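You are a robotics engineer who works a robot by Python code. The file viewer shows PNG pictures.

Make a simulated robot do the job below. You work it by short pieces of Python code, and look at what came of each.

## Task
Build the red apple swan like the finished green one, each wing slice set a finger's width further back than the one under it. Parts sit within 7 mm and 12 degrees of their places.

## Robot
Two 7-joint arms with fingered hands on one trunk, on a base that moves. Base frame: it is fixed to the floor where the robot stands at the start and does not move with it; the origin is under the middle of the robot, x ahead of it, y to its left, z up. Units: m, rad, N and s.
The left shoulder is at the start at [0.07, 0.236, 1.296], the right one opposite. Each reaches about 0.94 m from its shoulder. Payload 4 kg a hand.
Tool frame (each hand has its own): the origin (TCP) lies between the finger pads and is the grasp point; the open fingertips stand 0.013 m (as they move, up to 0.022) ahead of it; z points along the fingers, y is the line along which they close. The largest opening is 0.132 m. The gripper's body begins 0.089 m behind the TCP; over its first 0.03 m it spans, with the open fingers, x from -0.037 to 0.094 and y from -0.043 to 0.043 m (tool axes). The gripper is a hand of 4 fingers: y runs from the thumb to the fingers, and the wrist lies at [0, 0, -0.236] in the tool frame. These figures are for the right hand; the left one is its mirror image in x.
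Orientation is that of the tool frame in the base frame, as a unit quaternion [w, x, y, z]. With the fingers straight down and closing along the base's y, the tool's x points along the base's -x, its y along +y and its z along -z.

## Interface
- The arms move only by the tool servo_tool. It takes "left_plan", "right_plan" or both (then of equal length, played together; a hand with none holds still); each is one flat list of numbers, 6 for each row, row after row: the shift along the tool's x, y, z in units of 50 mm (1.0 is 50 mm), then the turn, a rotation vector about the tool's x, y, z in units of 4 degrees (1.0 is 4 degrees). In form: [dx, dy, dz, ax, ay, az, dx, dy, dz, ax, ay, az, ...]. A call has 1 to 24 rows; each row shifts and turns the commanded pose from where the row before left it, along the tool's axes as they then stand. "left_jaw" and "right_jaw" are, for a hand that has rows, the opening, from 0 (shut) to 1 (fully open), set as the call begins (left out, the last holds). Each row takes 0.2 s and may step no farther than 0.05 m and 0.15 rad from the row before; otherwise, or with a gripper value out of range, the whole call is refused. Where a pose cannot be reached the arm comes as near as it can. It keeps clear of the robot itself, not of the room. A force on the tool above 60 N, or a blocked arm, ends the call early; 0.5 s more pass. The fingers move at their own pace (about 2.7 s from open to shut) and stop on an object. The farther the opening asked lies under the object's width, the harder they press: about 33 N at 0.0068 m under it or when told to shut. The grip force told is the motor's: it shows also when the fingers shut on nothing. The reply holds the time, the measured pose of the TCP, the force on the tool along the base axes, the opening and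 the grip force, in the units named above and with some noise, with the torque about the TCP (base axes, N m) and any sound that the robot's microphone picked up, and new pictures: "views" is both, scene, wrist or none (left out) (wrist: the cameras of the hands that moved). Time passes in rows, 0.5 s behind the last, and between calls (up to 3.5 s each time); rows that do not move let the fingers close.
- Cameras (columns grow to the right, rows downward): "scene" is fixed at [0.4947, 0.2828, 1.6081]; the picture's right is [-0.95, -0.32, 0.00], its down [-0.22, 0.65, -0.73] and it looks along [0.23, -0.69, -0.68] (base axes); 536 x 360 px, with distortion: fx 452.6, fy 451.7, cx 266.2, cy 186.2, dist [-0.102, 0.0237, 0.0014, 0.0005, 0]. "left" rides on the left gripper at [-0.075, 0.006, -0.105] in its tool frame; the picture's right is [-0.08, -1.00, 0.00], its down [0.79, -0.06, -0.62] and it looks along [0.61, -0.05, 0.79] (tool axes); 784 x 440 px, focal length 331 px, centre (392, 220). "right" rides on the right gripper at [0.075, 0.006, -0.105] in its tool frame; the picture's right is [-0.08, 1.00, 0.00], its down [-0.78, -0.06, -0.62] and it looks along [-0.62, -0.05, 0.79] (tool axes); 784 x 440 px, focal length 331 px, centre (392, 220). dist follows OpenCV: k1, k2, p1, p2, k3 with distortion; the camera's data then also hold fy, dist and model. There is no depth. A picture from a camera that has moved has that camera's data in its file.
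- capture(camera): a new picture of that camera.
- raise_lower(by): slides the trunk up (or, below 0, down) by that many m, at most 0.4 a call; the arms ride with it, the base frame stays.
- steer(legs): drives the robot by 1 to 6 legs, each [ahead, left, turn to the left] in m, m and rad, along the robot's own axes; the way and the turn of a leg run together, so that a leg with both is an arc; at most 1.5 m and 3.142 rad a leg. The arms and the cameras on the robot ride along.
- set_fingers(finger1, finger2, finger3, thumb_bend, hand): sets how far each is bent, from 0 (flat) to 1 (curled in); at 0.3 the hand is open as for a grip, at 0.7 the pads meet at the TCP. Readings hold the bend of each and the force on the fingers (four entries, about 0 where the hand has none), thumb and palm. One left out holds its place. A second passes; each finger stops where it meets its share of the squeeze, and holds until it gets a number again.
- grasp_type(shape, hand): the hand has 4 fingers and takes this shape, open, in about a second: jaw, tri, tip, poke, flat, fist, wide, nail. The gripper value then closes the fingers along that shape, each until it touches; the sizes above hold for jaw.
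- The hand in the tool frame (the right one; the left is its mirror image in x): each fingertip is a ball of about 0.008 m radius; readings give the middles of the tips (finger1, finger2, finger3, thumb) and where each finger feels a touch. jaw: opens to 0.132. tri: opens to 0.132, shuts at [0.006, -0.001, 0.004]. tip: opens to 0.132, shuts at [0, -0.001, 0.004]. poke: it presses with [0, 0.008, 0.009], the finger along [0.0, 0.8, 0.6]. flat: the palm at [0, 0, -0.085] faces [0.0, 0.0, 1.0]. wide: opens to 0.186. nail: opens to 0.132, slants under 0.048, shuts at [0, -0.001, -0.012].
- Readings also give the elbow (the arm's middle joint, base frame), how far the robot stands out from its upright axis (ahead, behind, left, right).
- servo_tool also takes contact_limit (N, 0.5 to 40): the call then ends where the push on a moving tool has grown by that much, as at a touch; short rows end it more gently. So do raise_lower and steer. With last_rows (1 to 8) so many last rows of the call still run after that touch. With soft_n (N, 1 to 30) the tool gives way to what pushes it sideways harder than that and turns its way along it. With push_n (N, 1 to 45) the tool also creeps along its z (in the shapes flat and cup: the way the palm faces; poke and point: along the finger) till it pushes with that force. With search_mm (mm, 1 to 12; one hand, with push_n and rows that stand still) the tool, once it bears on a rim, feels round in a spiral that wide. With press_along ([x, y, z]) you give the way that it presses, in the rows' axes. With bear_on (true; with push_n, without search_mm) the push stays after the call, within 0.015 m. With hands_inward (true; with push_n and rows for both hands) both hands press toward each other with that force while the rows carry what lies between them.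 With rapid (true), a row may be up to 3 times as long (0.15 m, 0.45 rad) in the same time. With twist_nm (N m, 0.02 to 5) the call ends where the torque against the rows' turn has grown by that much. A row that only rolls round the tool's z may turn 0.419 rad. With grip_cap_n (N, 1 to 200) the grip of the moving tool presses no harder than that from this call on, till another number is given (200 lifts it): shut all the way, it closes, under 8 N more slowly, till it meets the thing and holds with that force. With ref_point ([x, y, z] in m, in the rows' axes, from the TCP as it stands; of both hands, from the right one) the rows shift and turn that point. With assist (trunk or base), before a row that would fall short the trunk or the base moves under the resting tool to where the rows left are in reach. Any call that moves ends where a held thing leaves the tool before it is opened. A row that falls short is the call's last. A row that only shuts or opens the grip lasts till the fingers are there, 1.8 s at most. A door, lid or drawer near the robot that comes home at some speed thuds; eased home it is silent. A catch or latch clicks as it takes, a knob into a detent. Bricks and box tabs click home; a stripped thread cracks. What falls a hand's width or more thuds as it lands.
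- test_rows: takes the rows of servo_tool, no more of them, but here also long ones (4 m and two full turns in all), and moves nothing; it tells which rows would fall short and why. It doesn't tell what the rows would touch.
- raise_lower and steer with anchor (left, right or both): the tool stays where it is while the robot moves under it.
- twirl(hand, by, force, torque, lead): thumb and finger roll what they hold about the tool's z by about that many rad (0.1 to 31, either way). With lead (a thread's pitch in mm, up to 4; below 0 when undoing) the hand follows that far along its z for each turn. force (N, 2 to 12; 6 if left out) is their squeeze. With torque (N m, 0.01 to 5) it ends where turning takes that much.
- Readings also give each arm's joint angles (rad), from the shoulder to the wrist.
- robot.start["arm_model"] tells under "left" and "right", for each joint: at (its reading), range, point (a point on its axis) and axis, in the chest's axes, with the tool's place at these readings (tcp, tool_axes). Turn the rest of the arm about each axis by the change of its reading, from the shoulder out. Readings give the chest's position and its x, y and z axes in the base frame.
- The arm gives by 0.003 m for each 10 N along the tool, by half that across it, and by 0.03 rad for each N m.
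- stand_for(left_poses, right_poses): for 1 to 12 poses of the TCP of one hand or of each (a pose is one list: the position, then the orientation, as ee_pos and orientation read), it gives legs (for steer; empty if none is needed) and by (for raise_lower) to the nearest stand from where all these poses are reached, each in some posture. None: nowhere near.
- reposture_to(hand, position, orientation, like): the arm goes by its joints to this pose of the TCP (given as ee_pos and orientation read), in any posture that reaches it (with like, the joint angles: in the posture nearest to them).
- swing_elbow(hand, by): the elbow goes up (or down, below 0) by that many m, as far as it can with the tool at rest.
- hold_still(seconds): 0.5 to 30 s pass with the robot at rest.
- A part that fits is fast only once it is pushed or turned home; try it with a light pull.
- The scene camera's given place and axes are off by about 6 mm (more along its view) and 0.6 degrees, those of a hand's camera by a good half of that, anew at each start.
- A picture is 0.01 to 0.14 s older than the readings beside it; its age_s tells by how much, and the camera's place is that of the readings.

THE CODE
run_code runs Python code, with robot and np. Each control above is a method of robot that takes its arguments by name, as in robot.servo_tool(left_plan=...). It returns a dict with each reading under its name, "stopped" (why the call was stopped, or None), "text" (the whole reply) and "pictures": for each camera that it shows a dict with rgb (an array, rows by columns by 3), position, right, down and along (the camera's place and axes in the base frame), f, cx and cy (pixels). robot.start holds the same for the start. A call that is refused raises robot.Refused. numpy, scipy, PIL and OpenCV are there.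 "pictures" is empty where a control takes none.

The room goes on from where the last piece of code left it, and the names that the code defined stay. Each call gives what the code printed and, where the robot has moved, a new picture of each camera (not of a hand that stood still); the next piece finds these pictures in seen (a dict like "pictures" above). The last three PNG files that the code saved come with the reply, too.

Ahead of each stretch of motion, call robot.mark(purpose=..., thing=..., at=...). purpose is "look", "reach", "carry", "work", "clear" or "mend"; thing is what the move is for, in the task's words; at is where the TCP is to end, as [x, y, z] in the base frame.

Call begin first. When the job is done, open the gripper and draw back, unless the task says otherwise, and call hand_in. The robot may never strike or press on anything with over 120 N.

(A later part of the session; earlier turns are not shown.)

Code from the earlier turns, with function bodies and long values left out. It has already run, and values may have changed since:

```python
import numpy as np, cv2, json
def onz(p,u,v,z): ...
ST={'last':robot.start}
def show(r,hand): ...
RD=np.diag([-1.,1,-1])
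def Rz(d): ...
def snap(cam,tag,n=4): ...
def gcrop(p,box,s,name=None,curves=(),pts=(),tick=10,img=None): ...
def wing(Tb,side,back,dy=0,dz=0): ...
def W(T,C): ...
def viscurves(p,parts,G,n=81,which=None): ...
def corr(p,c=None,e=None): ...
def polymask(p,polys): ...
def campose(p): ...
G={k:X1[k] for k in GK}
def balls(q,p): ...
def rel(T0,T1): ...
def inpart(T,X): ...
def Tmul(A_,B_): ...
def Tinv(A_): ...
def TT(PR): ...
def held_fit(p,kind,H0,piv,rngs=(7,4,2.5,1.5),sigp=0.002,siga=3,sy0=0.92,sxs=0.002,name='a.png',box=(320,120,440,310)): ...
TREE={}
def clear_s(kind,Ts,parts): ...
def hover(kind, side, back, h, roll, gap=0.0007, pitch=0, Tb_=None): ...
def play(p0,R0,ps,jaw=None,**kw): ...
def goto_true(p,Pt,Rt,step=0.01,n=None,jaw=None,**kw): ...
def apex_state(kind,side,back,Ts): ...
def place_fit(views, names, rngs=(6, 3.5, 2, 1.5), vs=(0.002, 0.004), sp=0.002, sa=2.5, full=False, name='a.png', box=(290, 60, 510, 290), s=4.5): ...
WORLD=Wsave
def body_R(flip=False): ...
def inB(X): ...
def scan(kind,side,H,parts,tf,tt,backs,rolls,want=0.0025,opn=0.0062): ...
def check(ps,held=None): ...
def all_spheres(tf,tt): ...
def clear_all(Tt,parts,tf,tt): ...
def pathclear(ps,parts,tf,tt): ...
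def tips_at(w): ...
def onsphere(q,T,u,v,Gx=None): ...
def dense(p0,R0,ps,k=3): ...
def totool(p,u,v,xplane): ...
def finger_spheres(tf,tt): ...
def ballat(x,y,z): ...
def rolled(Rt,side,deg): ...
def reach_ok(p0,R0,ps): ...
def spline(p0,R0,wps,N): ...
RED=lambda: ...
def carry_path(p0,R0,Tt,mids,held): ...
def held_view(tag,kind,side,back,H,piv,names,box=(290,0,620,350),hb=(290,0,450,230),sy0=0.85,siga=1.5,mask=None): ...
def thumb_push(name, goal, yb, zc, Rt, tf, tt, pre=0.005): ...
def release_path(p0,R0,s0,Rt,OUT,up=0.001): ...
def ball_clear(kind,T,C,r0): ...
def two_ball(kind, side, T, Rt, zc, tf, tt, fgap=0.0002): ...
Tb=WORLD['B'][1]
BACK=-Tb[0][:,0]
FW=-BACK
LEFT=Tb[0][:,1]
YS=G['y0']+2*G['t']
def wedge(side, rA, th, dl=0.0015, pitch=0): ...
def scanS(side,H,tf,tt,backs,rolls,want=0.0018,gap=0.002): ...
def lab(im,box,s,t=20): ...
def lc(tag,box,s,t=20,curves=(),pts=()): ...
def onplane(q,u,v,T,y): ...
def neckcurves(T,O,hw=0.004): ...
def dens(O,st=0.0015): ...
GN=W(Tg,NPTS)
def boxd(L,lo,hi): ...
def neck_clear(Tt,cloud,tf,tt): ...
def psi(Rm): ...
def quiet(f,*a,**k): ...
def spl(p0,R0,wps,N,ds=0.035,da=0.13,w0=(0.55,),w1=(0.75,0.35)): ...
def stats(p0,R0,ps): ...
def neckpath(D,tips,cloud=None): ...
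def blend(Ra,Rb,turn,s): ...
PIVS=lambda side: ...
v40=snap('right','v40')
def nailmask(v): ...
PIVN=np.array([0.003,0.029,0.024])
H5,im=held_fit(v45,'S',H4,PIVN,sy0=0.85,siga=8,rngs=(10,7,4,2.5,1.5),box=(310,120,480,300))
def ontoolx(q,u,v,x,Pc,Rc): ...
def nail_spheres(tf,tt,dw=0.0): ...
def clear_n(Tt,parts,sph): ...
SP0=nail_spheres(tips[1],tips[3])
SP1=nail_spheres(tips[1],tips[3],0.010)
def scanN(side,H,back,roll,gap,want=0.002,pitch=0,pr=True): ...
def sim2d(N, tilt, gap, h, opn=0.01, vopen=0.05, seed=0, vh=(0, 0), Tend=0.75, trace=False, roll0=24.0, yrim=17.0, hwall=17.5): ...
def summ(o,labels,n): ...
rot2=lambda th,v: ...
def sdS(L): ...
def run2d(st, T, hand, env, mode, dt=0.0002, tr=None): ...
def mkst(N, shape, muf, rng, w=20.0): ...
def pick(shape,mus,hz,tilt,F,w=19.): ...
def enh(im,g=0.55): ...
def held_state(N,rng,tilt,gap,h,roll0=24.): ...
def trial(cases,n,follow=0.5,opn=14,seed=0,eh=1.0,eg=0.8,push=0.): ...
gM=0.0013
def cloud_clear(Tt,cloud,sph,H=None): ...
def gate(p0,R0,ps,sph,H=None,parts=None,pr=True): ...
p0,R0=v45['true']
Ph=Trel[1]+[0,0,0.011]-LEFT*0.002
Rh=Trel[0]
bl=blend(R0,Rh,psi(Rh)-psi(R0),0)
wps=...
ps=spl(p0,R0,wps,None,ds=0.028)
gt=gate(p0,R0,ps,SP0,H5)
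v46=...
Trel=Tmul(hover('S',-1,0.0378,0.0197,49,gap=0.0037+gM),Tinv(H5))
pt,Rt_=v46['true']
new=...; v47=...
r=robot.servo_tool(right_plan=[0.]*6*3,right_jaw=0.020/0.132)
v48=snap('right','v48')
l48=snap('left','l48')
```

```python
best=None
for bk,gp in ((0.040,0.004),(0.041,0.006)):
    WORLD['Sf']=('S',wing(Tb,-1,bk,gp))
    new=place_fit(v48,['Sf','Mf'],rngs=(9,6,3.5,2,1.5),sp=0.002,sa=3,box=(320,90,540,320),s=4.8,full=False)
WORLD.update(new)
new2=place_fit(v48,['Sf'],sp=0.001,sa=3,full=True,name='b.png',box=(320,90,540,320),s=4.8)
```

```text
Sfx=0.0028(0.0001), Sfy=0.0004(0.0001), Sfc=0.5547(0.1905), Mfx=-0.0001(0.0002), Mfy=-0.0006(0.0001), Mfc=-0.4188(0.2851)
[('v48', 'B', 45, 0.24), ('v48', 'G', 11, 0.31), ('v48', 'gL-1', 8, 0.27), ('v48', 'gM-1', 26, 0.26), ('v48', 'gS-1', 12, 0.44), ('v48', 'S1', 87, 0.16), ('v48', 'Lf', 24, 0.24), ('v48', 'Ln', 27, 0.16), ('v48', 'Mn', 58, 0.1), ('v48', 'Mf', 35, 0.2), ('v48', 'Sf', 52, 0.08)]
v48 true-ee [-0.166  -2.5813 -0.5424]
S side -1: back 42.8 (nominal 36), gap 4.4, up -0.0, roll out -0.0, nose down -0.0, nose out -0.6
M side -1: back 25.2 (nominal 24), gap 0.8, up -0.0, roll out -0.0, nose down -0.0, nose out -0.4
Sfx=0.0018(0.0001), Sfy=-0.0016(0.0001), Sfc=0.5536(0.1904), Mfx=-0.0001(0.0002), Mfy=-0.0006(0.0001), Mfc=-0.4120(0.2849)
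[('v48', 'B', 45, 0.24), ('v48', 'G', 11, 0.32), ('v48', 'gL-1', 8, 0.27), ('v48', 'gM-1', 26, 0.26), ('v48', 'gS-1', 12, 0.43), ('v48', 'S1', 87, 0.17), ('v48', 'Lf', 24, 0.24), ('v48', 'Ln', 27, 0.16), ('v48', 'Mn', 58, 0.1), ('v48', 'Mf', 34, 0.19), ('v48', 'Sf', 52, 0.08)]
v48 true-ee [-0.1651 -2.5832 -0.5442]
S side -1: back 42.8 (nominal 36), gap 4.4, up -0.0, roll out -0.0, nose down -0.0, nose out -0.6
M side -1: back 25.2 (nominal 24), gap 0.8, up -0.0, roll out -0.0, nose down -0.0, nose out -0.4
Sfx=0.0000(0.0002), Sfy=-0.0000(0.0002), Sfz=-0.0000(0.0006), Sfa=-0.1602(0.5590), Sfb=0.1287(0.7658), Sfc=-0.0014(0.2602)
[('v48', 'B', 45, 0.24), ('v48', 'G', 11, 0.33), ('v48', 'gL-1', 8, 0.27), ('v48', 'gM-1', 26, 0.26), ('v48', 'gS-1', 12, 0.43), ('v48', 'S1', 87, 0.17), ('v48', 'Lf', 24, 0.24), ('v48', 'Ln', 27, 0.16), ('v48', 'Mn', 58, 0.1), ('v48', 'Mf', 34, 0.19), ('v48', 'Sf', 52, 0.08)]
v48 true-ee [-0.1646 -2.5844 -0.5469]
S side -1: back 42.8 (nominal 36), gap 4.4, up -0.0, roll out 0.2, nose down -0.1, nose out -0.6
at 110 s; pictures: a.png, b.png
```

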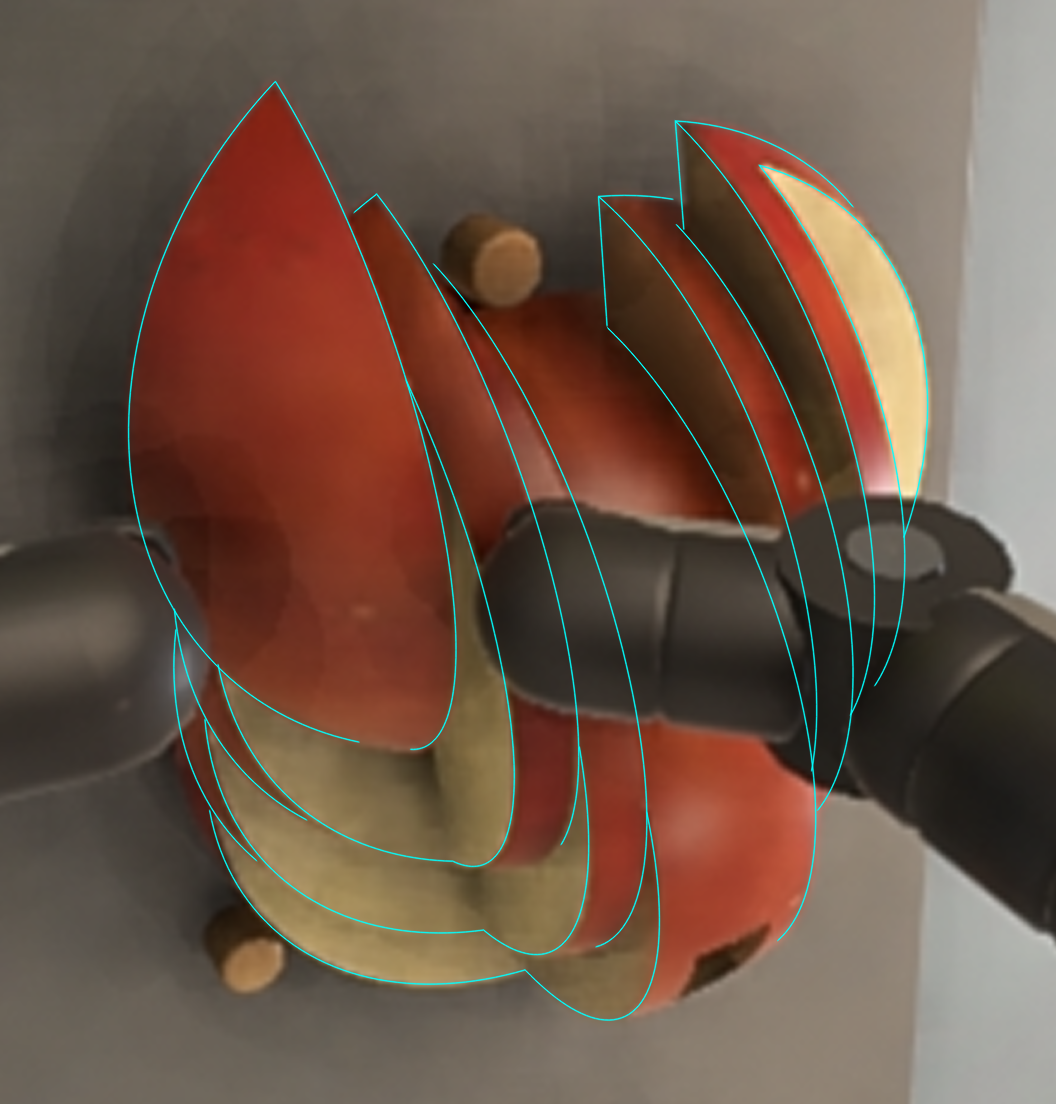

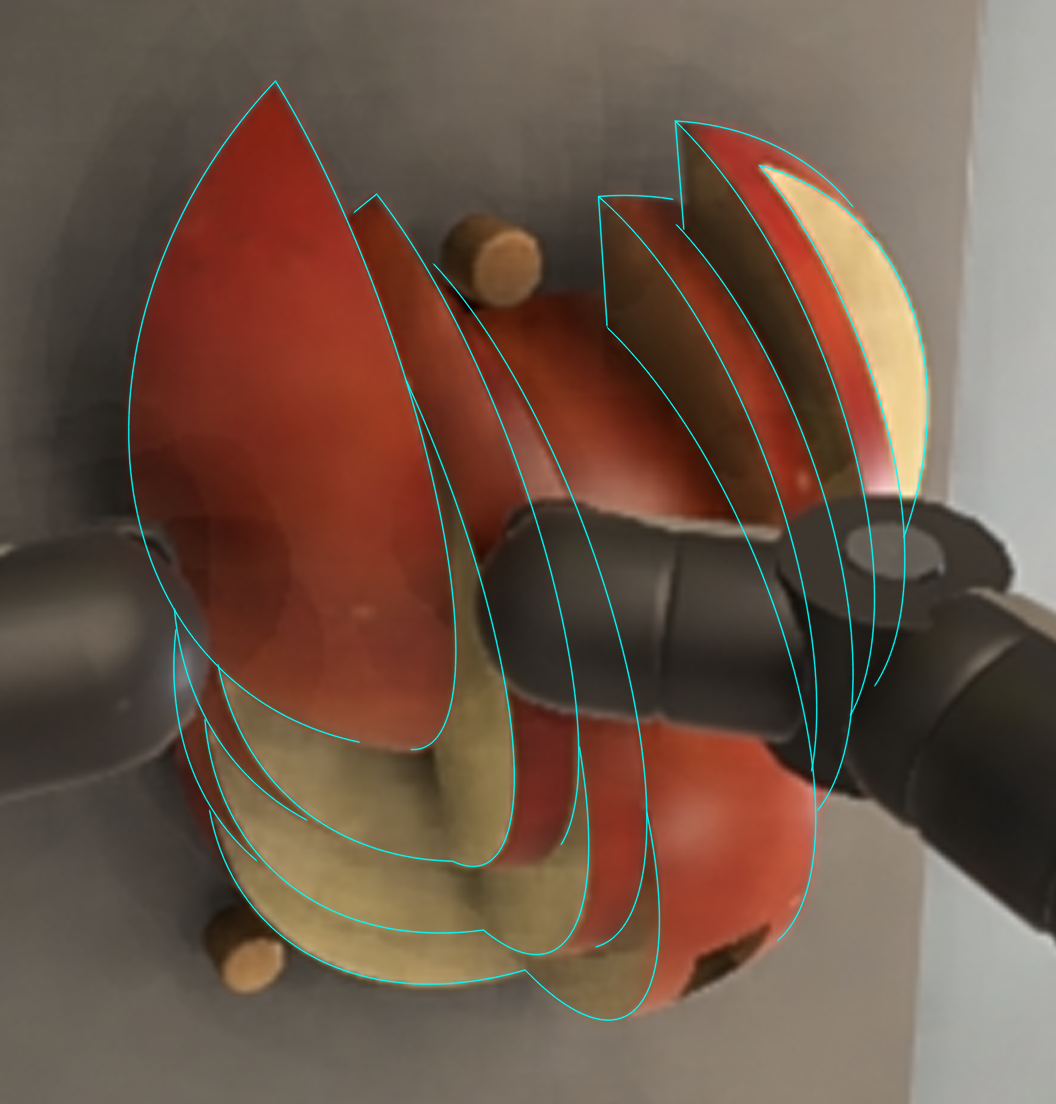

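```python
tips=ST['last']['right_fingertips']
def nail_sph2(tips):
    C,rr=nail_spheres(tips[1],tips[3]); C=C[:-16]; rr=rr[:-16]; ex=[]
    for t_ in (tips[0],tips[2]):
        t_=np.array(t_)
        for s in np.linspace(0,1,9): ex.append(t_*(1-s)+np.array([t_[0],0.045,-0.08])*s)
    return np.vstack([C,ex]),np.r_[rr,([0.009]+[0.0115]*8)*2]
SPO=nail_sph2(tips); pt,Rt_=v48['true']
def touch_along(Tt,d,part,sph,lim=0.03):
    s=0
    for i in range(80):
        C,rr=sph; L=(W((Tt[0],Tt[1]+d*s),C)-part[1][1])@part[1][0]; dd=TREE[part[0]].query(L)[0]-rr; c=dd.min()
        if c<5e-5 or s>lim: break
        s+=min(c,0.003)
    return s,int(dd.argmin()),(L[dd.argmin()]*1e3).round(1)
print('thumb in body',inB(W((Rt_,pt),np.array(tips[3]))),'finger',inB(W((Rt_,pt),np.array(tips[1]))))
Sin=('S',wing(Tb,-1,0.0428,0.0013))
for up in (10,15,20,25):
    d=LEFT*np.cos(np.radians(up))+np.array([0,0,np.sin(np.radians(up))])
    a=touch_along((Rt_,pt),d,WORLD['Sf'],SPO); b=touch_along((Rt_,pt),d,Sin,SPO)
    oth={k:v for k,v in WORLD.items() if k!='Sf'}
    print(up,a,b,[clear_n((Rt_,pt+d*s),oth,SPO) for s in np.linspace(0,b[0],4)])
```

```text
thumb in body [[-43.5331 -53.1826  34.0903]] finger [[-39.9481 -17.3453  48.6191]]
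10 (np.float64(0.006771262892961839), 41, array([-3.2, 32.5, 29.7])) (np.float64(0.010552356409785808), 41, array([-3.3, 31.8, 30.4])) [(0.0004, 'Mf:16'), (-0.0006, 'Mf:16'), (0.0026, 'Mf:16'), (0.0044, 'Lf:16')]
15 (np.float64(0.007685336362898133), 41, array([-3.2, 31.7, 30.6])) (np.float64(0.012054363938608056), 41, array([-3.3, 30.6, 31.7])) [(0.0004, 'Mf:16'), (-0.0001, 'Mf:16'), (0.0036, 'Mf:16'), (0.0058, 'Lf:16')]
20 (np.float64(0.009086740595022796), 41, array([-3.2, 30.6, 31.7])) (np.float64(0.01427662815713238), 41, array([-3.3, 28.8, 33.5])) [(0.0004, 'Mf:16'), (0.0007, 'Mf:16'), (0.0052, 'Mf:16'), (0.0079, 'Lf:16')]
25 (np.float64(0.011312509721659515), 41, array([-3.2, 28.9, 33.3])) (np.float64(0.020092856701149926), 41, array([-3.3, 24. , 37.1])) [(0.0004, 'Mf:16'), (0.0026, 'Mf:16'), (0.008, 'Lf:16'), (0.0040999999999999995, 'Mf:41')]
at 110 s; pictures: none, as the robot has not moved
```

```python
oth={k:v for k,v in WORLD.items() if k!='Sf'}; UP=np.array([0,0,1.])
b=touch_along((Rt_,pt+UP*0.0012),LEFT,Sin,SPO); a=touch_along((Rt_,pt+UP*0.0012),LEFT,WORLD['Sf'],SPO); print(a,b)
Pe=pt+UP*0.0012+LEFT*(b[0]-0.0002)+BACK*0.001
tt_=np.array(tips[3]); W2=dict(oth); W2['Sf']=Sin
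for tilt in (25,15,5):
    R2=rolled(Rz(psi(Rt_))@RD,-1,tilt)
    for z in (0.022,0.024):
        P2=W(Tb,np.array([-0.0428-0.0335-0.0097-0.002,-0.0218,z]))-R2@tt_
        s=touch_along((R2,P2),FW,Sin,SPO)
        print(tilt,z,s,clear_n((R2,P2),oth,SPO),clear_n((R2,P2+FW*0.009),oth,SPO),np.round(cloud_clear((R2,P2),GN,SPO),0))
```

```text
(np.float64(0.006645848095957032), 41, array([-3.2, 32.5, 29.8])) (np.float64(0.009763173296863265), 41, array([-3.3, 32.5, 29.8]))
25 0.022 (np.float64(0.0022473020534466686), 25, array([43. , 20.5, 22. ])) (0.0034, 'gM-1:34') (0.0086, 'Mf:25') [  11.   20. 1000.]
25 0.024 (np.float64(0.0030921093156966346), 25, array([42.1, 20.5, 24. ])) (0.0040999999999999995, 'gM-1:34') (0.0094, 'Mf:25') [  12.   22. 1000.]
15 0.022 (np.float64(0.0022473020534466686), 25, array([43. , 20.5, 22. ])) (0.0047, 'gM-1:34') (0.0086, 'Mf:25') [   9.   10. 1000.]
15 0.024 (np.float64(0.0030921093156966346), 25, array([42.1, 20.5, 24. ])) (0.0055, 'gM-1:34') (0.0094, 'Mf:25') [  10.   12. 1000.]
5 0.022 (np.float64(0.0022473020534466686), 25, array([43. , 20.5, 22. ])) (0.0050999999999999995, 'gL-1:25') (0.0086, 'Mf:25') [   8.    2. 1000.]
5 0.024 (np.float64(0.0030921093156966346), 25, array([42.1, 20.5, 24. ])) (0.0063, 'gL-1:25') (0.0094, 'Mf:25') [   9.    4. 1000.]
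at 110 s; pictures: none, as the robot has not moved
```

```python
R2=Rt_; th_at=lambda x,y,z:W(Tb,np.array([x,y,z])*1e-3)-R2@tt_
P2=th_at(-88.0,-21.8,23)
psA=[(pt+UP*0.0016+LEFT*0.002,R2),(pt+UP*0.0018+LEFT*0.0058+BACK*0.0005,R2),(pt+UP*0.0014+LEFT*0.0082+BACK*0.001,R2),(Pe,R2),(Pe,R2)]
psB=spl(Pe,R2,[(th_at(-52,-46.5,39),R2,1),(th_at(-70,-38,37),R2,1.2),(th_at(-84.5,-26.5,30),R2,1.2),(P2,R2,1)],6)
D=dense(pt,R2,psA); print([clear_n(TT(x),oth,SPO) for x in D[::2]])
D=dense(Pe,R2,psB); print([clear_n(TT(x),W2,SPO) for x in D])
gt=gate(pt,R2,psA+psB,SPO,None,oth)
c=min(clear_n(TT(x),W2,SPO)[0] for x in D[2:])
if gt['ok'] and gt['neck']>8 and c>0.002:
    robot.mark(purpose='work',thing='small red wing slice',at=[float(x) for x in Pe])
    r=play(pt,R2,psA+psB)
    v49=snap('right','v49'); v49['mask']=nailmask(v49); WORLD['Sf']=Sin
    new=place_fit(v49,['Sf','Mf','Lf'],rngs=(8,5,3.5,2,1.5),sp=0.0015,sa=2.5,box=(290,120,540,400),s=4)
```

```text
[(0.0004, 'Mf:16'), (0.0008, 'Mf:16'), (0.0008, 'Mf:16'), (0.0025, 'Mf:16'), (0.0039, 'Mf:16'), (0.0044, 'Lf:16'), (0.0043, 'Lf:16'), (0.0043, 'Lf:16')]
[(0.0011, 'Sf:41'), (0.0021000000000000003, 'Sf:41'), (0.003, 'Sf:41'), (0.0032, 'Sf:41'), (0.0038, 'Sf:41'), (0.0045, 'Sf:41'), (0.0034, 'Sf:41'), (0.003, 'Sf:41'), (0.0033, 'Sf:41'), (0.0029, 'Sf:41'), (0.0036, 'Sf:41'), (0.004200000000000001, 'Sf:25'), (0.0036, 'Sf:25'), (0.0032, 'Sf:25'), (0.003, 'Sf:25'), (0.0027, 'Sf:25'), (0.0026, 'Sf:25'), (0.0024, 'Sf:25')]
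rows 11 max 0.0176 0.0
green neck [  17.   23. 1000.] red neck [  97.  102. 1000.] hand-parts [(0.8, 'Mf:16'), (1.8, 'Mf:16'), (3.9, 'Mf:16'), (4.3, 'Lf:16'), (4.3, 'Lf:16'), (5.8, 'Mf:16'), (10.0, 'Mf:16'), (10.8, 'gM-1:34'), (5.2, 'gM-1:34'), (3.6, 'gM-1:34')] min (0.0004, 'Mf:16') slice-parts [99] board 8.3 reach True
t 112.5 stop None pos [ 0.5541 -0.4     0.8542] q [-0.156 -0.523  0.824  0.153] F [-0.3, -0.7, -0.3] w 0.0202 gf 0.0 ff [0.0, 0.1, 0.0, 0.0, 0.0, 0.1]
  err mm [0.1027 2.5436 1.2371] deg [-0.3969  0.3562  0.2652] bend [0.01, 0.7, 0.02, 0.53] tips [-0.0005, 0.0186, -0.011] [0.0, -0.0202, -0.0126]
Sfx=0.0009(0.0003), Sfy=0.0008(0.0001), Sfc=0.0921(0.6501), Mfx=0.0003(0.0003), Mfy=-0.0000(0.0001), Mfc=-0.0115(0.2997), Lfx=-0.0002(0.0004), Lfy=-0.0001(0.0001), Lfc=0.2061(0.4668)
[('v49', 'B', 52, 0.22), ('v49', 'G', 47, 0.26), ('v49', 'gL1', 19, 0.32), ('v49', 'gL-1', 44, 0.3), ('v49', 'gM-1', 45, 0.23), ('v49', 'gS-1', 53, 0.21), ('v49', 'S1', 63, 0.15), ('v49', 'Lf', 29, 0.12), ('v49', 'Ln', 45, 0.24), ('v49', 'Mn', 58, 0.32), ('v49', 'Mf', 30, 0.17), ('v49', 'Sf', 24, 0.11)]
v49 true-ee [-0.358  -1.8889 -0.6998]
S side -1: back 43.7 (nominal 36), gap 2.1, up -0.0, roll out -0.0, nose down -0.0, nose out -0.1
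M side -1: back 25.5 (nominal 24), gap 0.8, up -0.0, roll out -0.0, nose down -0.0, nose out -0.4
L side -1: back 12.2 (nominal 12), gap 0.6, up 0.0, roll out -0.0, nose down -0.0, nose out 1.0
at 113 s; pictures: scene, right, a.png
```

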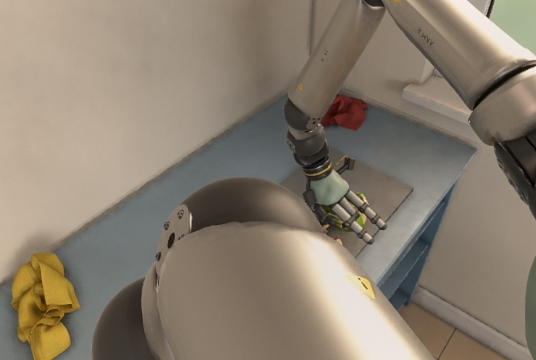

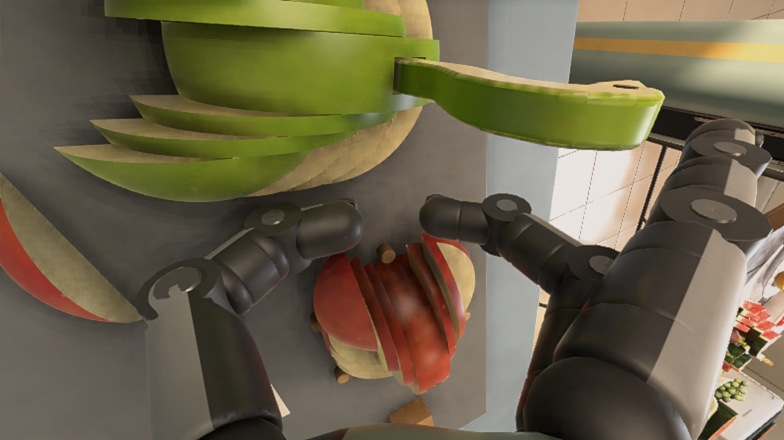

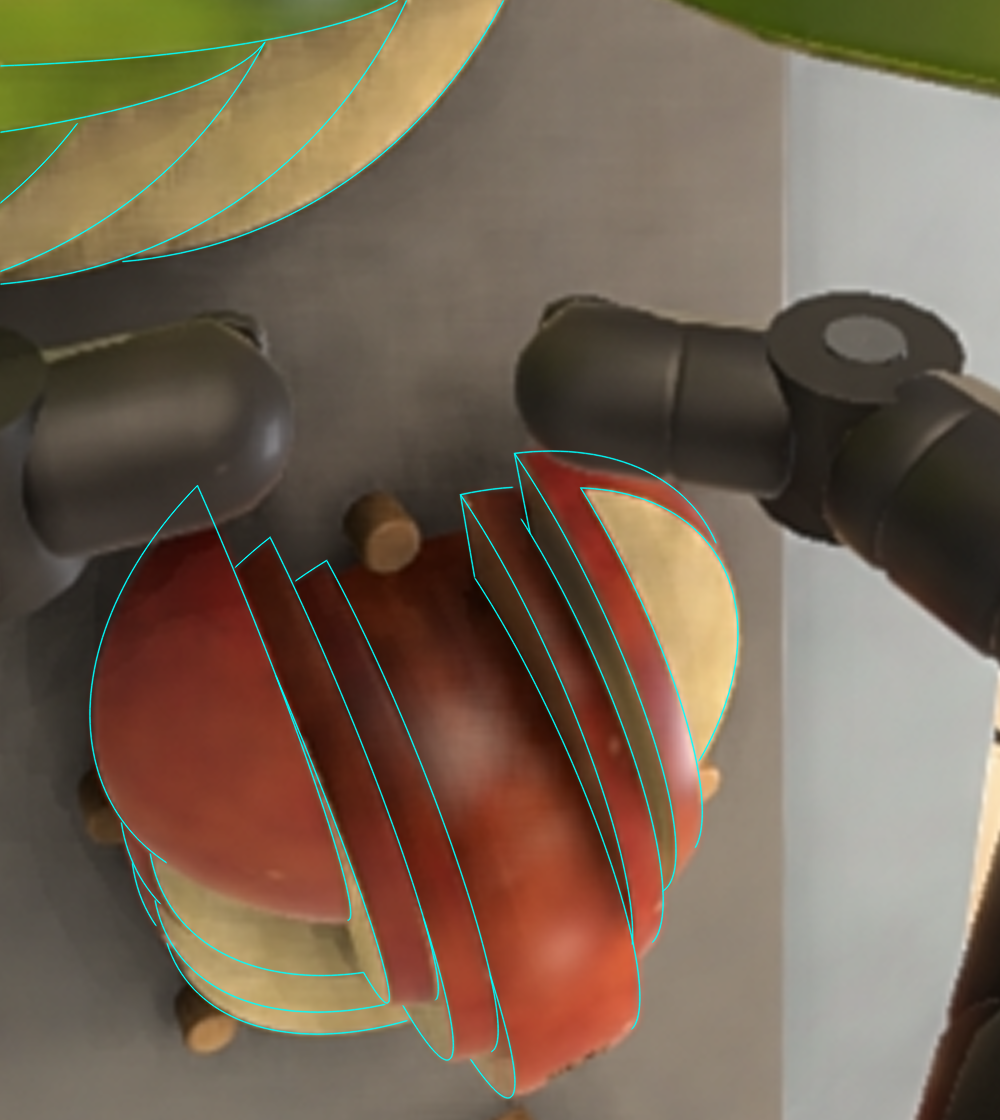

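```python
WORLD['Sf']=new['Sf']; pt,Rt_=v49['true']
print('thumb in slice',inpart(WORLD['Sf'][1],W((Rt_,pt),tt_)))
goal=('S',wing(Tb,-1,0.0368,0.0016)); Pl=pt+LEFT*0.0
s0=touch_along((Rt_,Pl),FW,WORLD['Sf'],SPO); s1=touch_along((Rt_,Pl),FW,goal,SPO); print(s0,s1)
Pe=Pl+FW*(s1[0])+LEFT*0.0004
ps=[(pt+(Pe-pt)*f,Rt_) for f in (0.25,0.55,0.82,1.0)]
print(clear_n((Rt_,Pe),oth,SPO))
robot.mark(purpose='work',thing='small red wing slice',at=[float(x) for x in Pe])
r=play(pt,Rt_,ps)
v50=snap('right','v50'); v50['mask']=nailmask(v50); WORLD['Sf']=goal
new=place_fit(v50,['Sf','Mf','Lf'],rngs=(8,5,3.5,2,1.5),sp=0.0015,sa=2.5,box=(290,120,540,400),s=4)
```

```text
thumb in slice [[43.705  19.2072 23.4028]]
(np.float64(0.0012777227604998474), 25, array([42.4, 19.2, 23.4])) (np.float64(0.008198462929433763), 25, array([42.4, 19.7, 23.4]))
(0.0091, 'Mf:25')
t 113.8 stop None pos [ 0.5569 -0.3937  0.854 ] q [-0.156 -0.523  0.824  0.153] F [-0.4, -1.1, -0.3] w 0.0202 gf 0.1 ff [0.0, 0.0, 0.0, 0.0, 0.0, 0.1]
  err mm [0.5406 0.4092 0.4998] deg [-0.2553 -0.0611  0.1904] bend [0.01, 0.7, 0.02, 0.53] tips [-0.0005, 0.0186, -0.011] [0.0, -0.0202, -0.0126]
Sfx=0.0018(0.0002), Sfy=0.0009(0.0001), Sfc=-2.4550(0.5088), Mfx=0.0004(0.0004), Mfy=-0.0000(0.0001), Mfc=-0.1161(0.3649), Lfx=-0.0001(0.0004), Lfy=-0.0001(0.0001), Lfc=0.0536(0.4705)
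[('v50', 'B', 52, 0.23), ('v50', 'G', 45, 0.3), ('v50', 'gL-1', 42, 0.37), ('v50', 'gM-1', 45, 0.27), ('v50', 'gS-1', 54, 0.22), ('v50', 'S1', 61, 0.15), ('v50', 'Lf', 27, 0.15), ('v50', 'Ln', 47, 0.22), ('v50', 'Mn', 45, 0.33), ('v50', 'Mf', 25, 0.12), ('v50', 'Sf', 26, 0.15)]
v50 true-ee [-0.5731 -1.4915 -0.1686]
S side -1: back 38.4 (nominal 36), gap 2.5, up -0.0, roll out -0.0, nose down -0.0, nose out 2.5
M side -1: back 25.6 (nominal 24), gap 0.8, up -0.0, roll out -0.0, nose down -0.0, nose out -0.3
L side -1: back 12.2 (nominal 12), gap 0.6, up 0.0, roll out -0.0, nose down -0.0, nose out 1.2
at 114 s; pictures: scene, right, a.png
```

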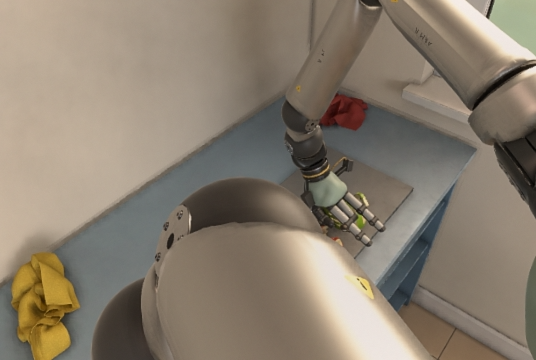

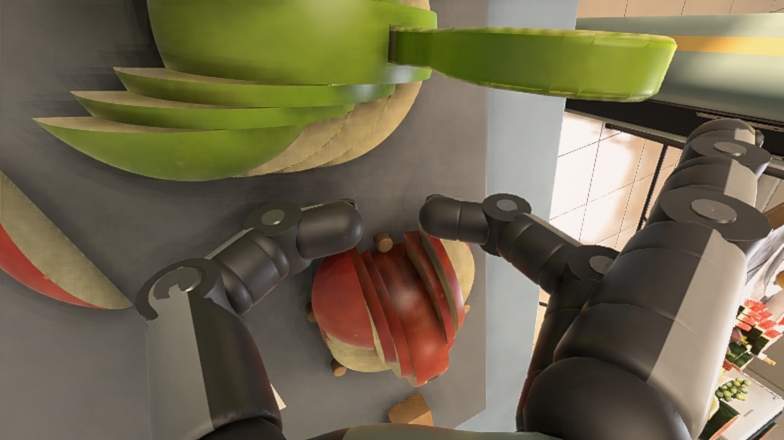

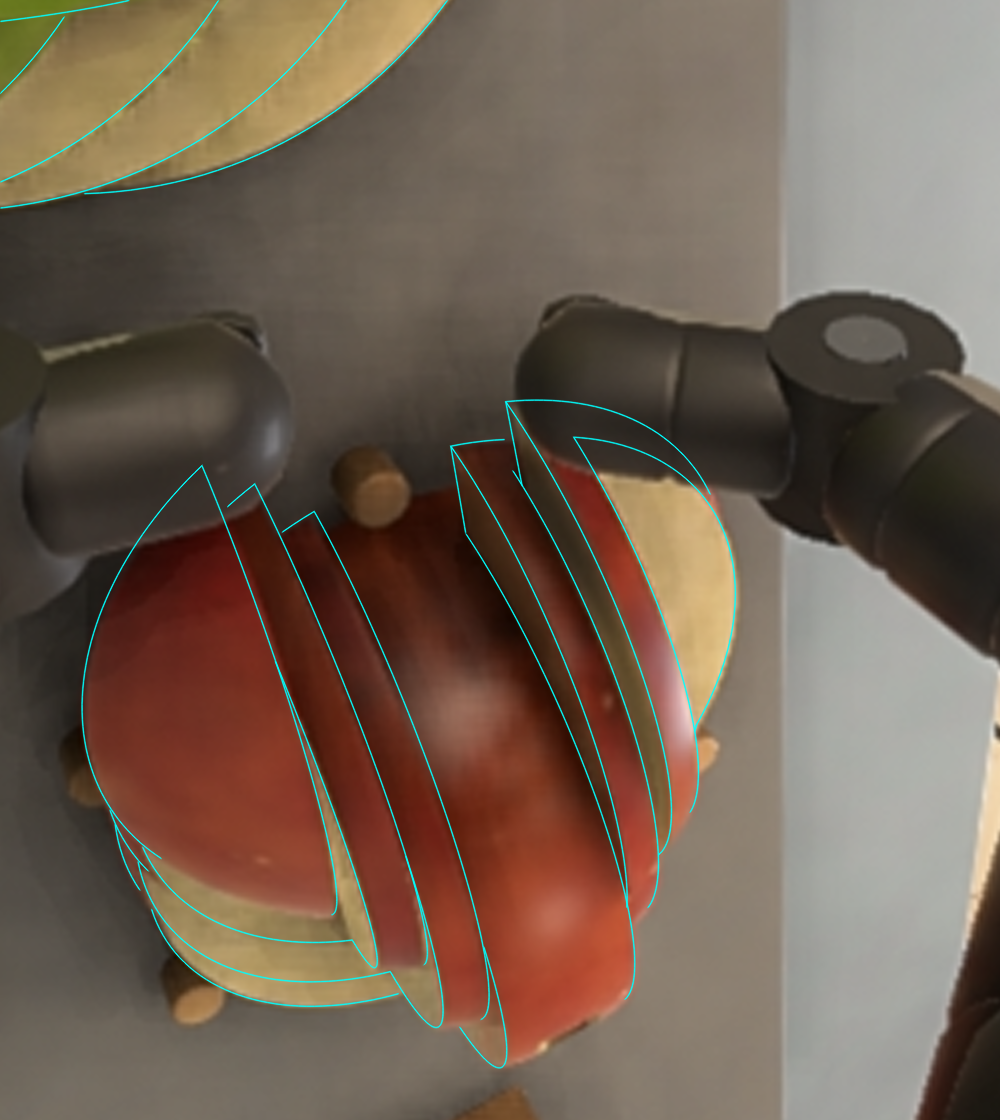

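```python
WORLD['Sf']=new['Sf']
q=v46['q']; LAB=np.array([onz(q,u,v_,0.8333) for u,v_ in ((209,193),(261,177),(318,308),(281,326))]); print('label',LAB.round(4))
q=v47['q']; print('label',np.array([onz(q,u,v_,0.8333) for u,v_ in ((200,210),(255,193),(317,330),(278,347))]).round(4))
PEG=np.array([onz(v47['q'],u,v_,0.8405) for u,v_ in ((425,145),(373,291))]+[onz(v50['q'],u,v_,0.8405) for u,v_ in ((384,243),(339,369),(311,314))]); print('pegs',inB(PEG).round(0))
print('board near edge',inB(np.array([onz(q,530,2,0.833),onz(q,508,360,0.833)])),'table edge (z .822)',inB(np.array([onz(q,604,2,0.822),onz(q,568,240,0.822)])))
q=v40['q']; print('board far',[onz(q,u,v_,0.833).round(3) for u,v_ in ((3,213),(300,3),(125,330))])
T1=WORLD['S1'][1]; A1=W(T1,np.array([0,YS,0.019])); print(A1,T1[0][:,0],T1[0][:,1])
import matplotlib
```

```text
label [[ 0.6611 -0.4057  0.8333]
 [ 0.6406 -0.3975  0.8333]
 [ 0.6729 -0.314   0.8333]
 [ 0.6949 -0.321   0.8333]]
label [[ 0.6611 -0.4059  0.8333]
 [ 0.6411 -0.3976  0.8333]
 [ 0.6745 -0.3125  0.8333]
 [ 0.6952 -0.3211  0.8333]]
pegs [[-50.  -1.   7.]
 [ 23. -42.   7.]
 [-51.  -1.   7.]
 [ 20. -42.   7.]
 [-28. -43.   7.]]
board near edge [[-96.4394  61.9343  -0.0423]
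 [185.0357  64.693   -0.0423]] table edge (z .822) [[-87.5007 122.5737 -11.0423]
 [ 79.1987 129.0749 -11.0423]]
board far [array([ 0.643, -0.703,  0.833]), array([ 0.476, -0.641,  0.833]), array([ 0.71 , -0.632,  0.833])]
[ 0.6485 -0.4503  0.8331] [-0.3196 -0.9476  0.    ] [ 0.9476 -0.3196  0.    ]
Traceback (most recent call last):
  File "code117", line 8, in <module>
    import matplotlib
ModuleNotFoundError: No module named 'matplotlib'
at 114 s; pictures: none, as the robot has not moved
```

```python
def pushsim(pathXY,c,mu=0.4,rb=8.):
    # slice frame at start: x along (+ = tail side, heading -109), y outward; origin at the apex's middle
    com=np.array([0,6.2]); th=0.; pos=com.copy(); log=[]
    P=dens(np.c_[pathXY,np.zeros(len(pathXY))],0.05)[:,:2]
    for p,pn in zip(P[:-1],P[1:]):
        l=rot2(-th,p-pos)+com; v=rot2(-th,pn-p); 
        if l[1]+rb+v[1]<0: continue
        v=v+[0,l[1]+rb]; r_=np.array([l[0],0])-com; J=np.array([-r_[1],r_[0]]); M=np.eye(2)+np.outer(J,J)/c**2; f=np.linalg.solve(M,v)
        if f[1]<=0 or abs(f[0])>mu*f[1]:
            f=np.array([np.sign(f[0])*mu,1.]); f*=v[1]/(M@f)[1]
        pos=pos+rot2(th,f); th+=J@f/c**2; log.append(l[0])
    return np.degrees(th),pos-rot2(th,com),min(log),max(log)
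# finger centre path, nose at x=-33.5
ang=np.radians(np.linspace(0,80,9)); cen=np.array([11.,7.]); st_=np.array([-20.,-8.]); FP=np.vstack([[-20,-12],[cen+rot2(-a,st_-cen) for a in ang]])
print(FP.round(1))
for c in (12,15,19,24): print(c,pushsim(FP,c))
```

```text
[[-20.  -12. ]
 [-20.   -8. ]
 [-22.1  -2.4]
 [-23.3   3.5]
 [-23.3   9.5]
 [-22.4  15.4]
 [-20.4  21.1]
 [-17.5  26.3]
 [-13.7  31. ]
 [ -9.2  34.9]]
12 (np.float64(-91.72904331230356), array([-1.7176, 16.1709]), np.float64(-20.0), np.float64(-17.648694138710514))
15 (np.float64(-84.57220172310647), array([ 0.1997, 21.0444]), np.float64(-20.0), np.float64(-14.701525752829594))
19 (np.float64(-70.32876650021099), array([ 2.3466, 26.5156]), np.float64(-20.0), np.float64(-11.799694598556155))
24 (np.float64(-53.10238805632716), array([ 5.1839, 29.1494]), np.float64(-20.0), np.float64(-13.234228609001697))
at 114 s; pictures: none, as the robot has not moved
```

```python
pt,Rt_=v50['true']; T1=WORLD['S1'][1]
s2w=lambda x,y,z:W(T1,np.array([x*1e-3,YS+y*1e-3,0.019+z*1e-3]))
Rp=Rz(-12)@RD; tfw=np.array([0,0.042,0.006]); SPW=all_spheres(*tips_at(0.068))
Pp=s2w(-20,-13,10+14)-Rp@tfw; print(Pp)
bl=blend(Rt_,Rp,-12-psi(Rt_),0)
wps=[(pt+BACK*0.002+UP*0.008-LEFT*0.001,Rt_,1),(pt+UP*0.036-LEFT*0.014+FW*0.002,bl(0.08,0.05),1.6),(np.array([0.60,-0.425,0.903]),bl(0.5,0.5)),(Pp+[-0.006,0.004,0.022],bl(0.93,0.95)),(Pp,Rp,1.3)]
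ps=spl(pt,Rt_,wps,None,ds=0.03,da=0.135)
g1=gate(pt,Rt_,ps[:6],SPO); g2=gate(*ps[2],ps[3:],SPW); print(len(ps))
FPW=[(s2w(x,y,10)-Rp@tfw,Rp) for x,y in FP]; W3={k:v for k,v in WORLD.items() if k!='S1'}
print([clear_n(TT(x),W3,SPW) for x in FPW[::3]],np.round(cloud_clear(TT(FPW[0]),GN,SPW)))
```

```text
[ 0.6339 -0.4683  0.8631]
rows 6 max 0.021 0.127
green neck [  24.   26. 1000.] red neck [ 109.  128. 1000.] hand-parts [(2.5, 'Sf:25'), (11.0, 'Sf:25')] min (0.0006, 'Sf:25') slice-parts [99] board 10.1 reach True
rows 12 max 0.0131 0.127
green neck [  46.   24. 1000.] red neck [  88.  143. 1000.] hand-parts [(14.2, 'S1:0'), (8.1, 'S1:0')] min (0.0081, 'S1:0') slice-parts [99] board 16.4 reach True
15
[(0.0087, 'Mf:32'), (0.023100000000000002, 'Mf:32'), (1, None), (1, None)] [  75.   13. 1000.]
at 114 s; pictures: scene
```

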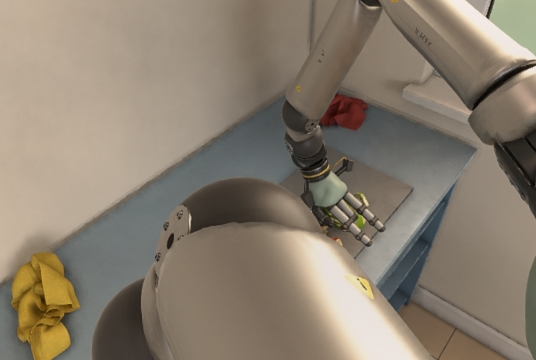

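```python
Rp=Rz(-16)@RD; Pp=s2w(-20,-13,10+14)-Rp@tfw; bl=blend(Rt_,Rp,-16-psi(Rt_),0)
wps=[(pt+BACK*0.002+UP*0.010-LEFT*0.001,Rt_,1),(pt+UP*0.04-LEFT*0.012+FW*0.002,bl(0.08,0.05),1.5),(np.array([0.60,-0.425,0.905]),bl(0.5,0.5)),(Pp+[-0.006,0.004,0.022],bl(0.93,0.95)),(Pp,Rp,1.3)]
ps=spl(pt,Rt_,wps,None,ds=0.03,da=0.135); stats(pt,Rt_,ps)
D=dense(pt,Rt_,ps,4); out=[]
for i,x in enumerate(D):
    t=0.25+(i+1)*0.05; w=min(0.068,0.020+0.049*t)
    sp=nail_sph2([tips[0],np.array(tips[1])+[0,(w-0.02)/2,0],tips[2],np.array(tips[3])-[0,(w-0.02)/2,0]]) if w<0.046 else all_spheres(*tips_at(w))
    out.append((clear_n(TT(x),WORLD,sp),round(min(cloud_clear(TT(x),GN,sp)))))
print([(round(a[0]*1e3,1),a[1],b) for a,b in out[:16]],min(a[0] for a,b in out[4:]),min(b for a,b in out))
if min(a[0] for a,b in out[4:])>0.003 and min(b for a,b in out)>12 and reach_ok(pt,Rt_,ps):
    robot.mark(purpose='reach',thing='last small red wing slice',at=[float(x) for x in Pp-UP*0.014])
    r=play(pt,Rt_,ps,jaw=0.068/0.132); print(r['right_fingertips'])
    v51=snap('right','v51'); q=corr(v51); gcrop(q,(200,40,640,400),2.6,'a.png',viscurves(q,[WORLD['S1']],G)+balls(q,v51))
```

```text
rows 15 max 0.0218 0.13
[(2.2, 'Sf:25', 24), (3.3, 'Sf:25', 25), (4.5, 'Sf:25', 25), (5.7, 'Sf:25', 25), (7.2, 'Sf:41', 27), (5.0, 'Sf:16', 29), (5.8, 'Sf:16', 31), (7.4, 'Sf:16', 34), (10.4, 'Sf:16', 37), (14.1, 'Sf:16', 41), (17.3, 'gM-1:16', 44), (20.8, 'gM-1:16', 46), (20.7, 'gS-1:16', 48), (20.4, 'gS-1:16', 50), (20.4, 'gS-1:16', 51), (20.7, 'gS-1:16', 53)] 0.005 22
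t 117.2 stop None pos [ 0.6313 -0.4663  0.8644] q [-0.002  0.136  0.991 -0.004] F [-0.6, 0.0, 0.2] w 0.0668 gf 0.0 ff [0.1, 0.0, 0.0, 0.1, 0.0, 0.0]
  err mm [0.2771 1.2419 1.3148] deg [-0.4219  0.2907  0.3716] bend [0.01, 0.5, 0.02, 0.45] tips [0.0001, 0.042, 0.0021] [0.0001, -0.044, 0.0004]
[[0.0231, 0.1031, -0.0125], [0.0001, 0.042, 0.0021], [-0.0228, 0.1012, -0.011], [0.0001, -0.044, 0.0004]]
at 117 s; pictures: scene, right, a.png
```

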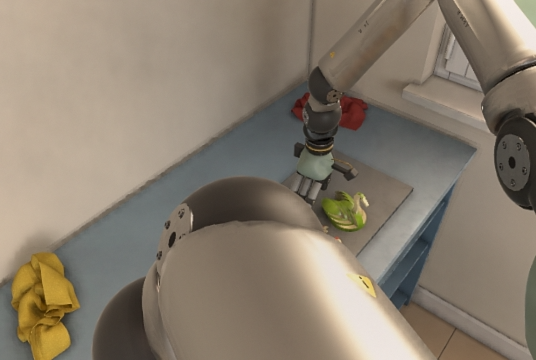

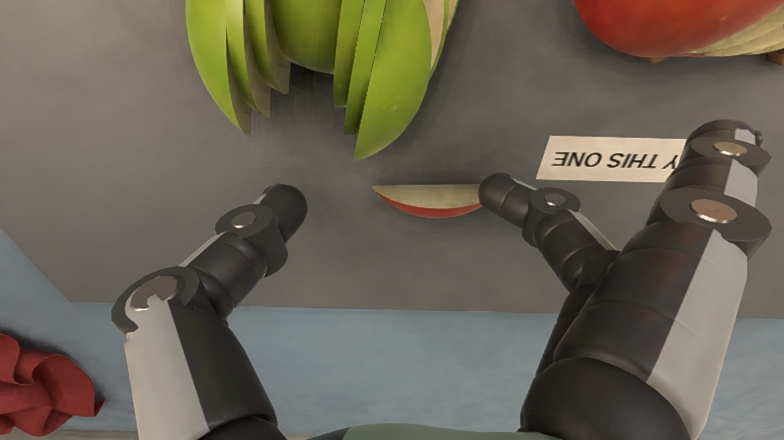

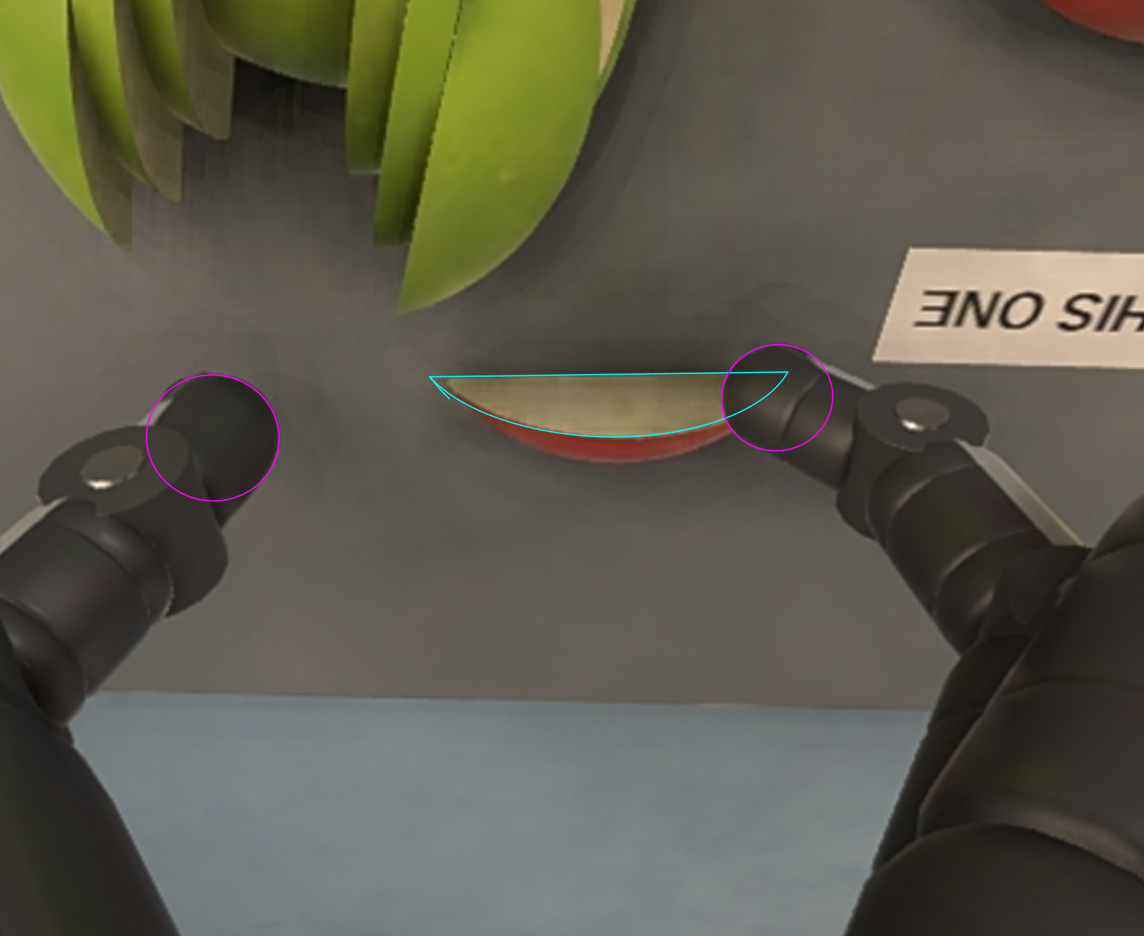

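```python
v51['mask']=polymask(v51,[[(100,440),(105,280),(210,205),(275,178),(312,190),(305,260),(280,440)],[(474,180),(500,167),(590,190),(640,205),(690,115),(770,115),(740,440),(515,440),(520,240),(476,205)]])
new=place_fit(v51,['S1'],rngs=(9,6,3.5,2,1.5),sp=0.001,sa=1.5,vs=(0.003,0.004),box=(170,0,560,260),s=3); WORLD.update(new); T1=WORLD['S1'][1]
tips=ST['last']['right_fingertips']; tfw=np.array(tips[1]); SPW=all_spheres(tfw,np.array(tips[3])); pt,Rt_=v51['true']
print('finger in slice',inpart(T1,W((Rt_,pt),tfw))-[0,19.5,19]); q=v51['q']
print('board far edge',[ (inpart(T1,onz(q,u,v_,0.833))-[0,19.5,19]).round(0) for u,v_ in ((250,306),(550,313))])
FPW=[(s2w(x,y,10.2)-Rt_@tfw,Rt_) for x,y in FP]; W3={k:v for k,v in WORLD.items() if k!='S1'}
ps=[(s2w(-20,-13,17)-Rt_@tfw,Rt_),(s2w(-20,-12.5,11)-Rt_@tfw,Rt_),(s2w(-20,-9,10.2)-Rt_@tfw,Rt_)]+FPW[2:]
g1=gate(pt,Rt_,ps,SPW,None,W3); print([clear_n(TT(x),{'S1':WORLD['S1']},SPW) for x in ps[:3]])
```

```text
S1x=0.0001(0.0002), S1y=0.0002(0.0002), S1c=0.1386(0.2809)
[('v51', 'B', 5, 0.73), ('v51', 'G', 5, 0.37), ('v51', 'gL1', 26, 0.37), ('v51', 'gM1', 31, 0.36), ('v51', 'gS1', 40, 0.22), ('v51', 'gL-1', 10, 0.57), ('v51', 'gM-1', 28, 0.53), ('v51', 'gS-1', 42, 0.3), ('v51', 'S1', 72, 0.08), ('v51', 'Lf', 5, 0.03), ('v51', 'Mf', 3, 0.63), ('v51', 'Sf', 25, 0.15)]
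v51 true-ee [-0.1515 -1.8309 -1.0509]
S1 moved (array([0.1734, 0.1782, 0.    ]), array([0.    , 0.    , 0.1386]))
finger in slice [[-19.6177 -13.0548  27.9988]]
board far edge [array([[120.,  93.,  -0.]]), array([[-81., 104.,  -0.]])]
rows 11 max 0.011 0.0
green neck [  76.    9. 1000.] red neck [ 108.  171. 1000.] hand-parts [(12.9, 'Mf:32'), (10.8, 'Mf:32'), (13.7, 'Mf:32')] min (0.0108, 'Mf:32') slice-parts [99] board 2.2 reach True
[(0.0052, 'S1:0'), (0.0045, 'S1:1'), (0.001, 'S1:1')]
at 117 s; pictures: scene, a.png
```

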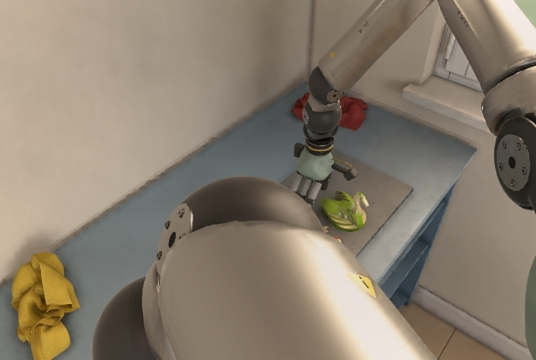

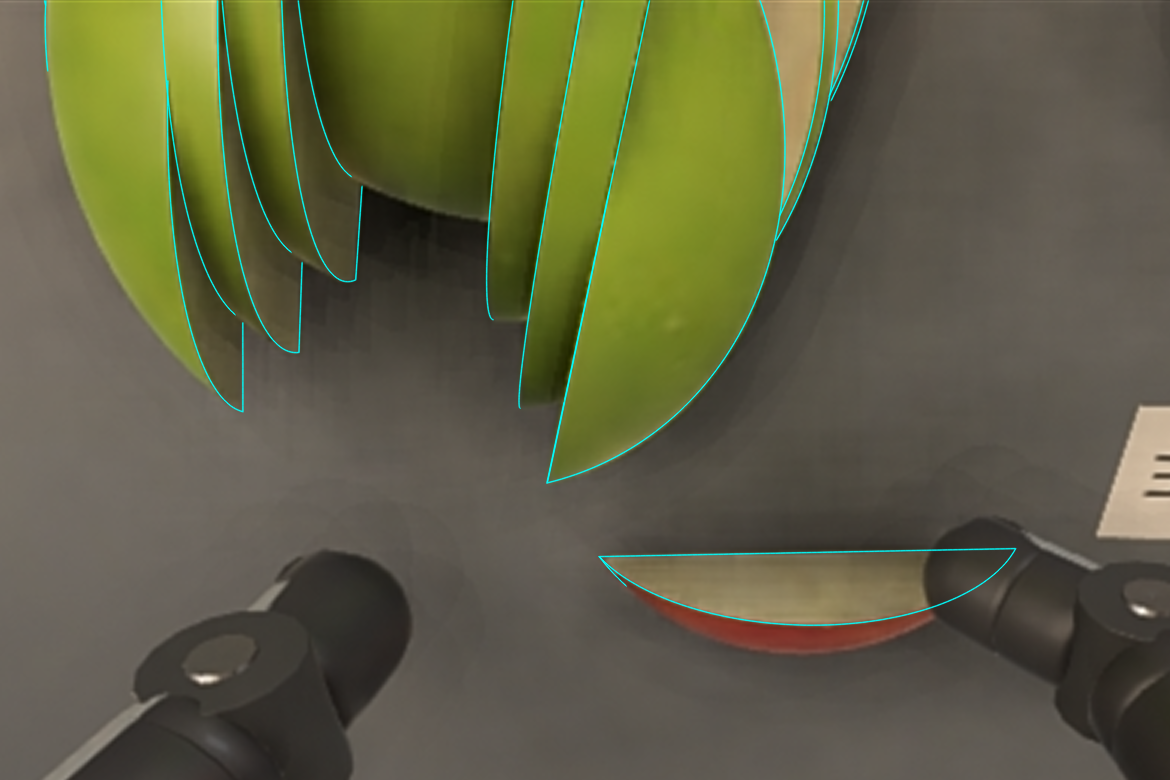

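```python
ps=[(p+UP*0.0005,R_) for p,R_ in ps]; ps[2]=(ps[2][0]+T1[0][:,1]*0.0005,ps[2][1])
robot.mark(purpose='work',thing='last small red wing slice',at=[float(x) for x in ps[-1][0]])
r=play(pt,Rt_,ps); print(r.get('right_touch'))
v52=snap('right','v52'); v52['mask']=v51['mask']; q=corr(v52)
gcrop(q,(300,60,620,340),3.6,'a.png',balls(q,v52))
```

```text
t 120.0 stop None pos [ 0.6749 -0.4905  0.8473] q [-0.002  0.135  0.991 -0.004] F [0.2, -0.5, -0.4] w 0.0668 gf 0.1 ff [0.0, 0.0, 0.0, 0.0, 0.0, 0.0]
  err mm [1.5267 2.7911 1.2497] deg [-0.2124  0.2044  0.242 ] bend [0.01, 0.5, 0.01, 0.45] tips [0.0001, 0.042, 0.0021] [0.0001, -0.044, 0.0004]
None
at 120 s; pictures: scene, right, a.png
```

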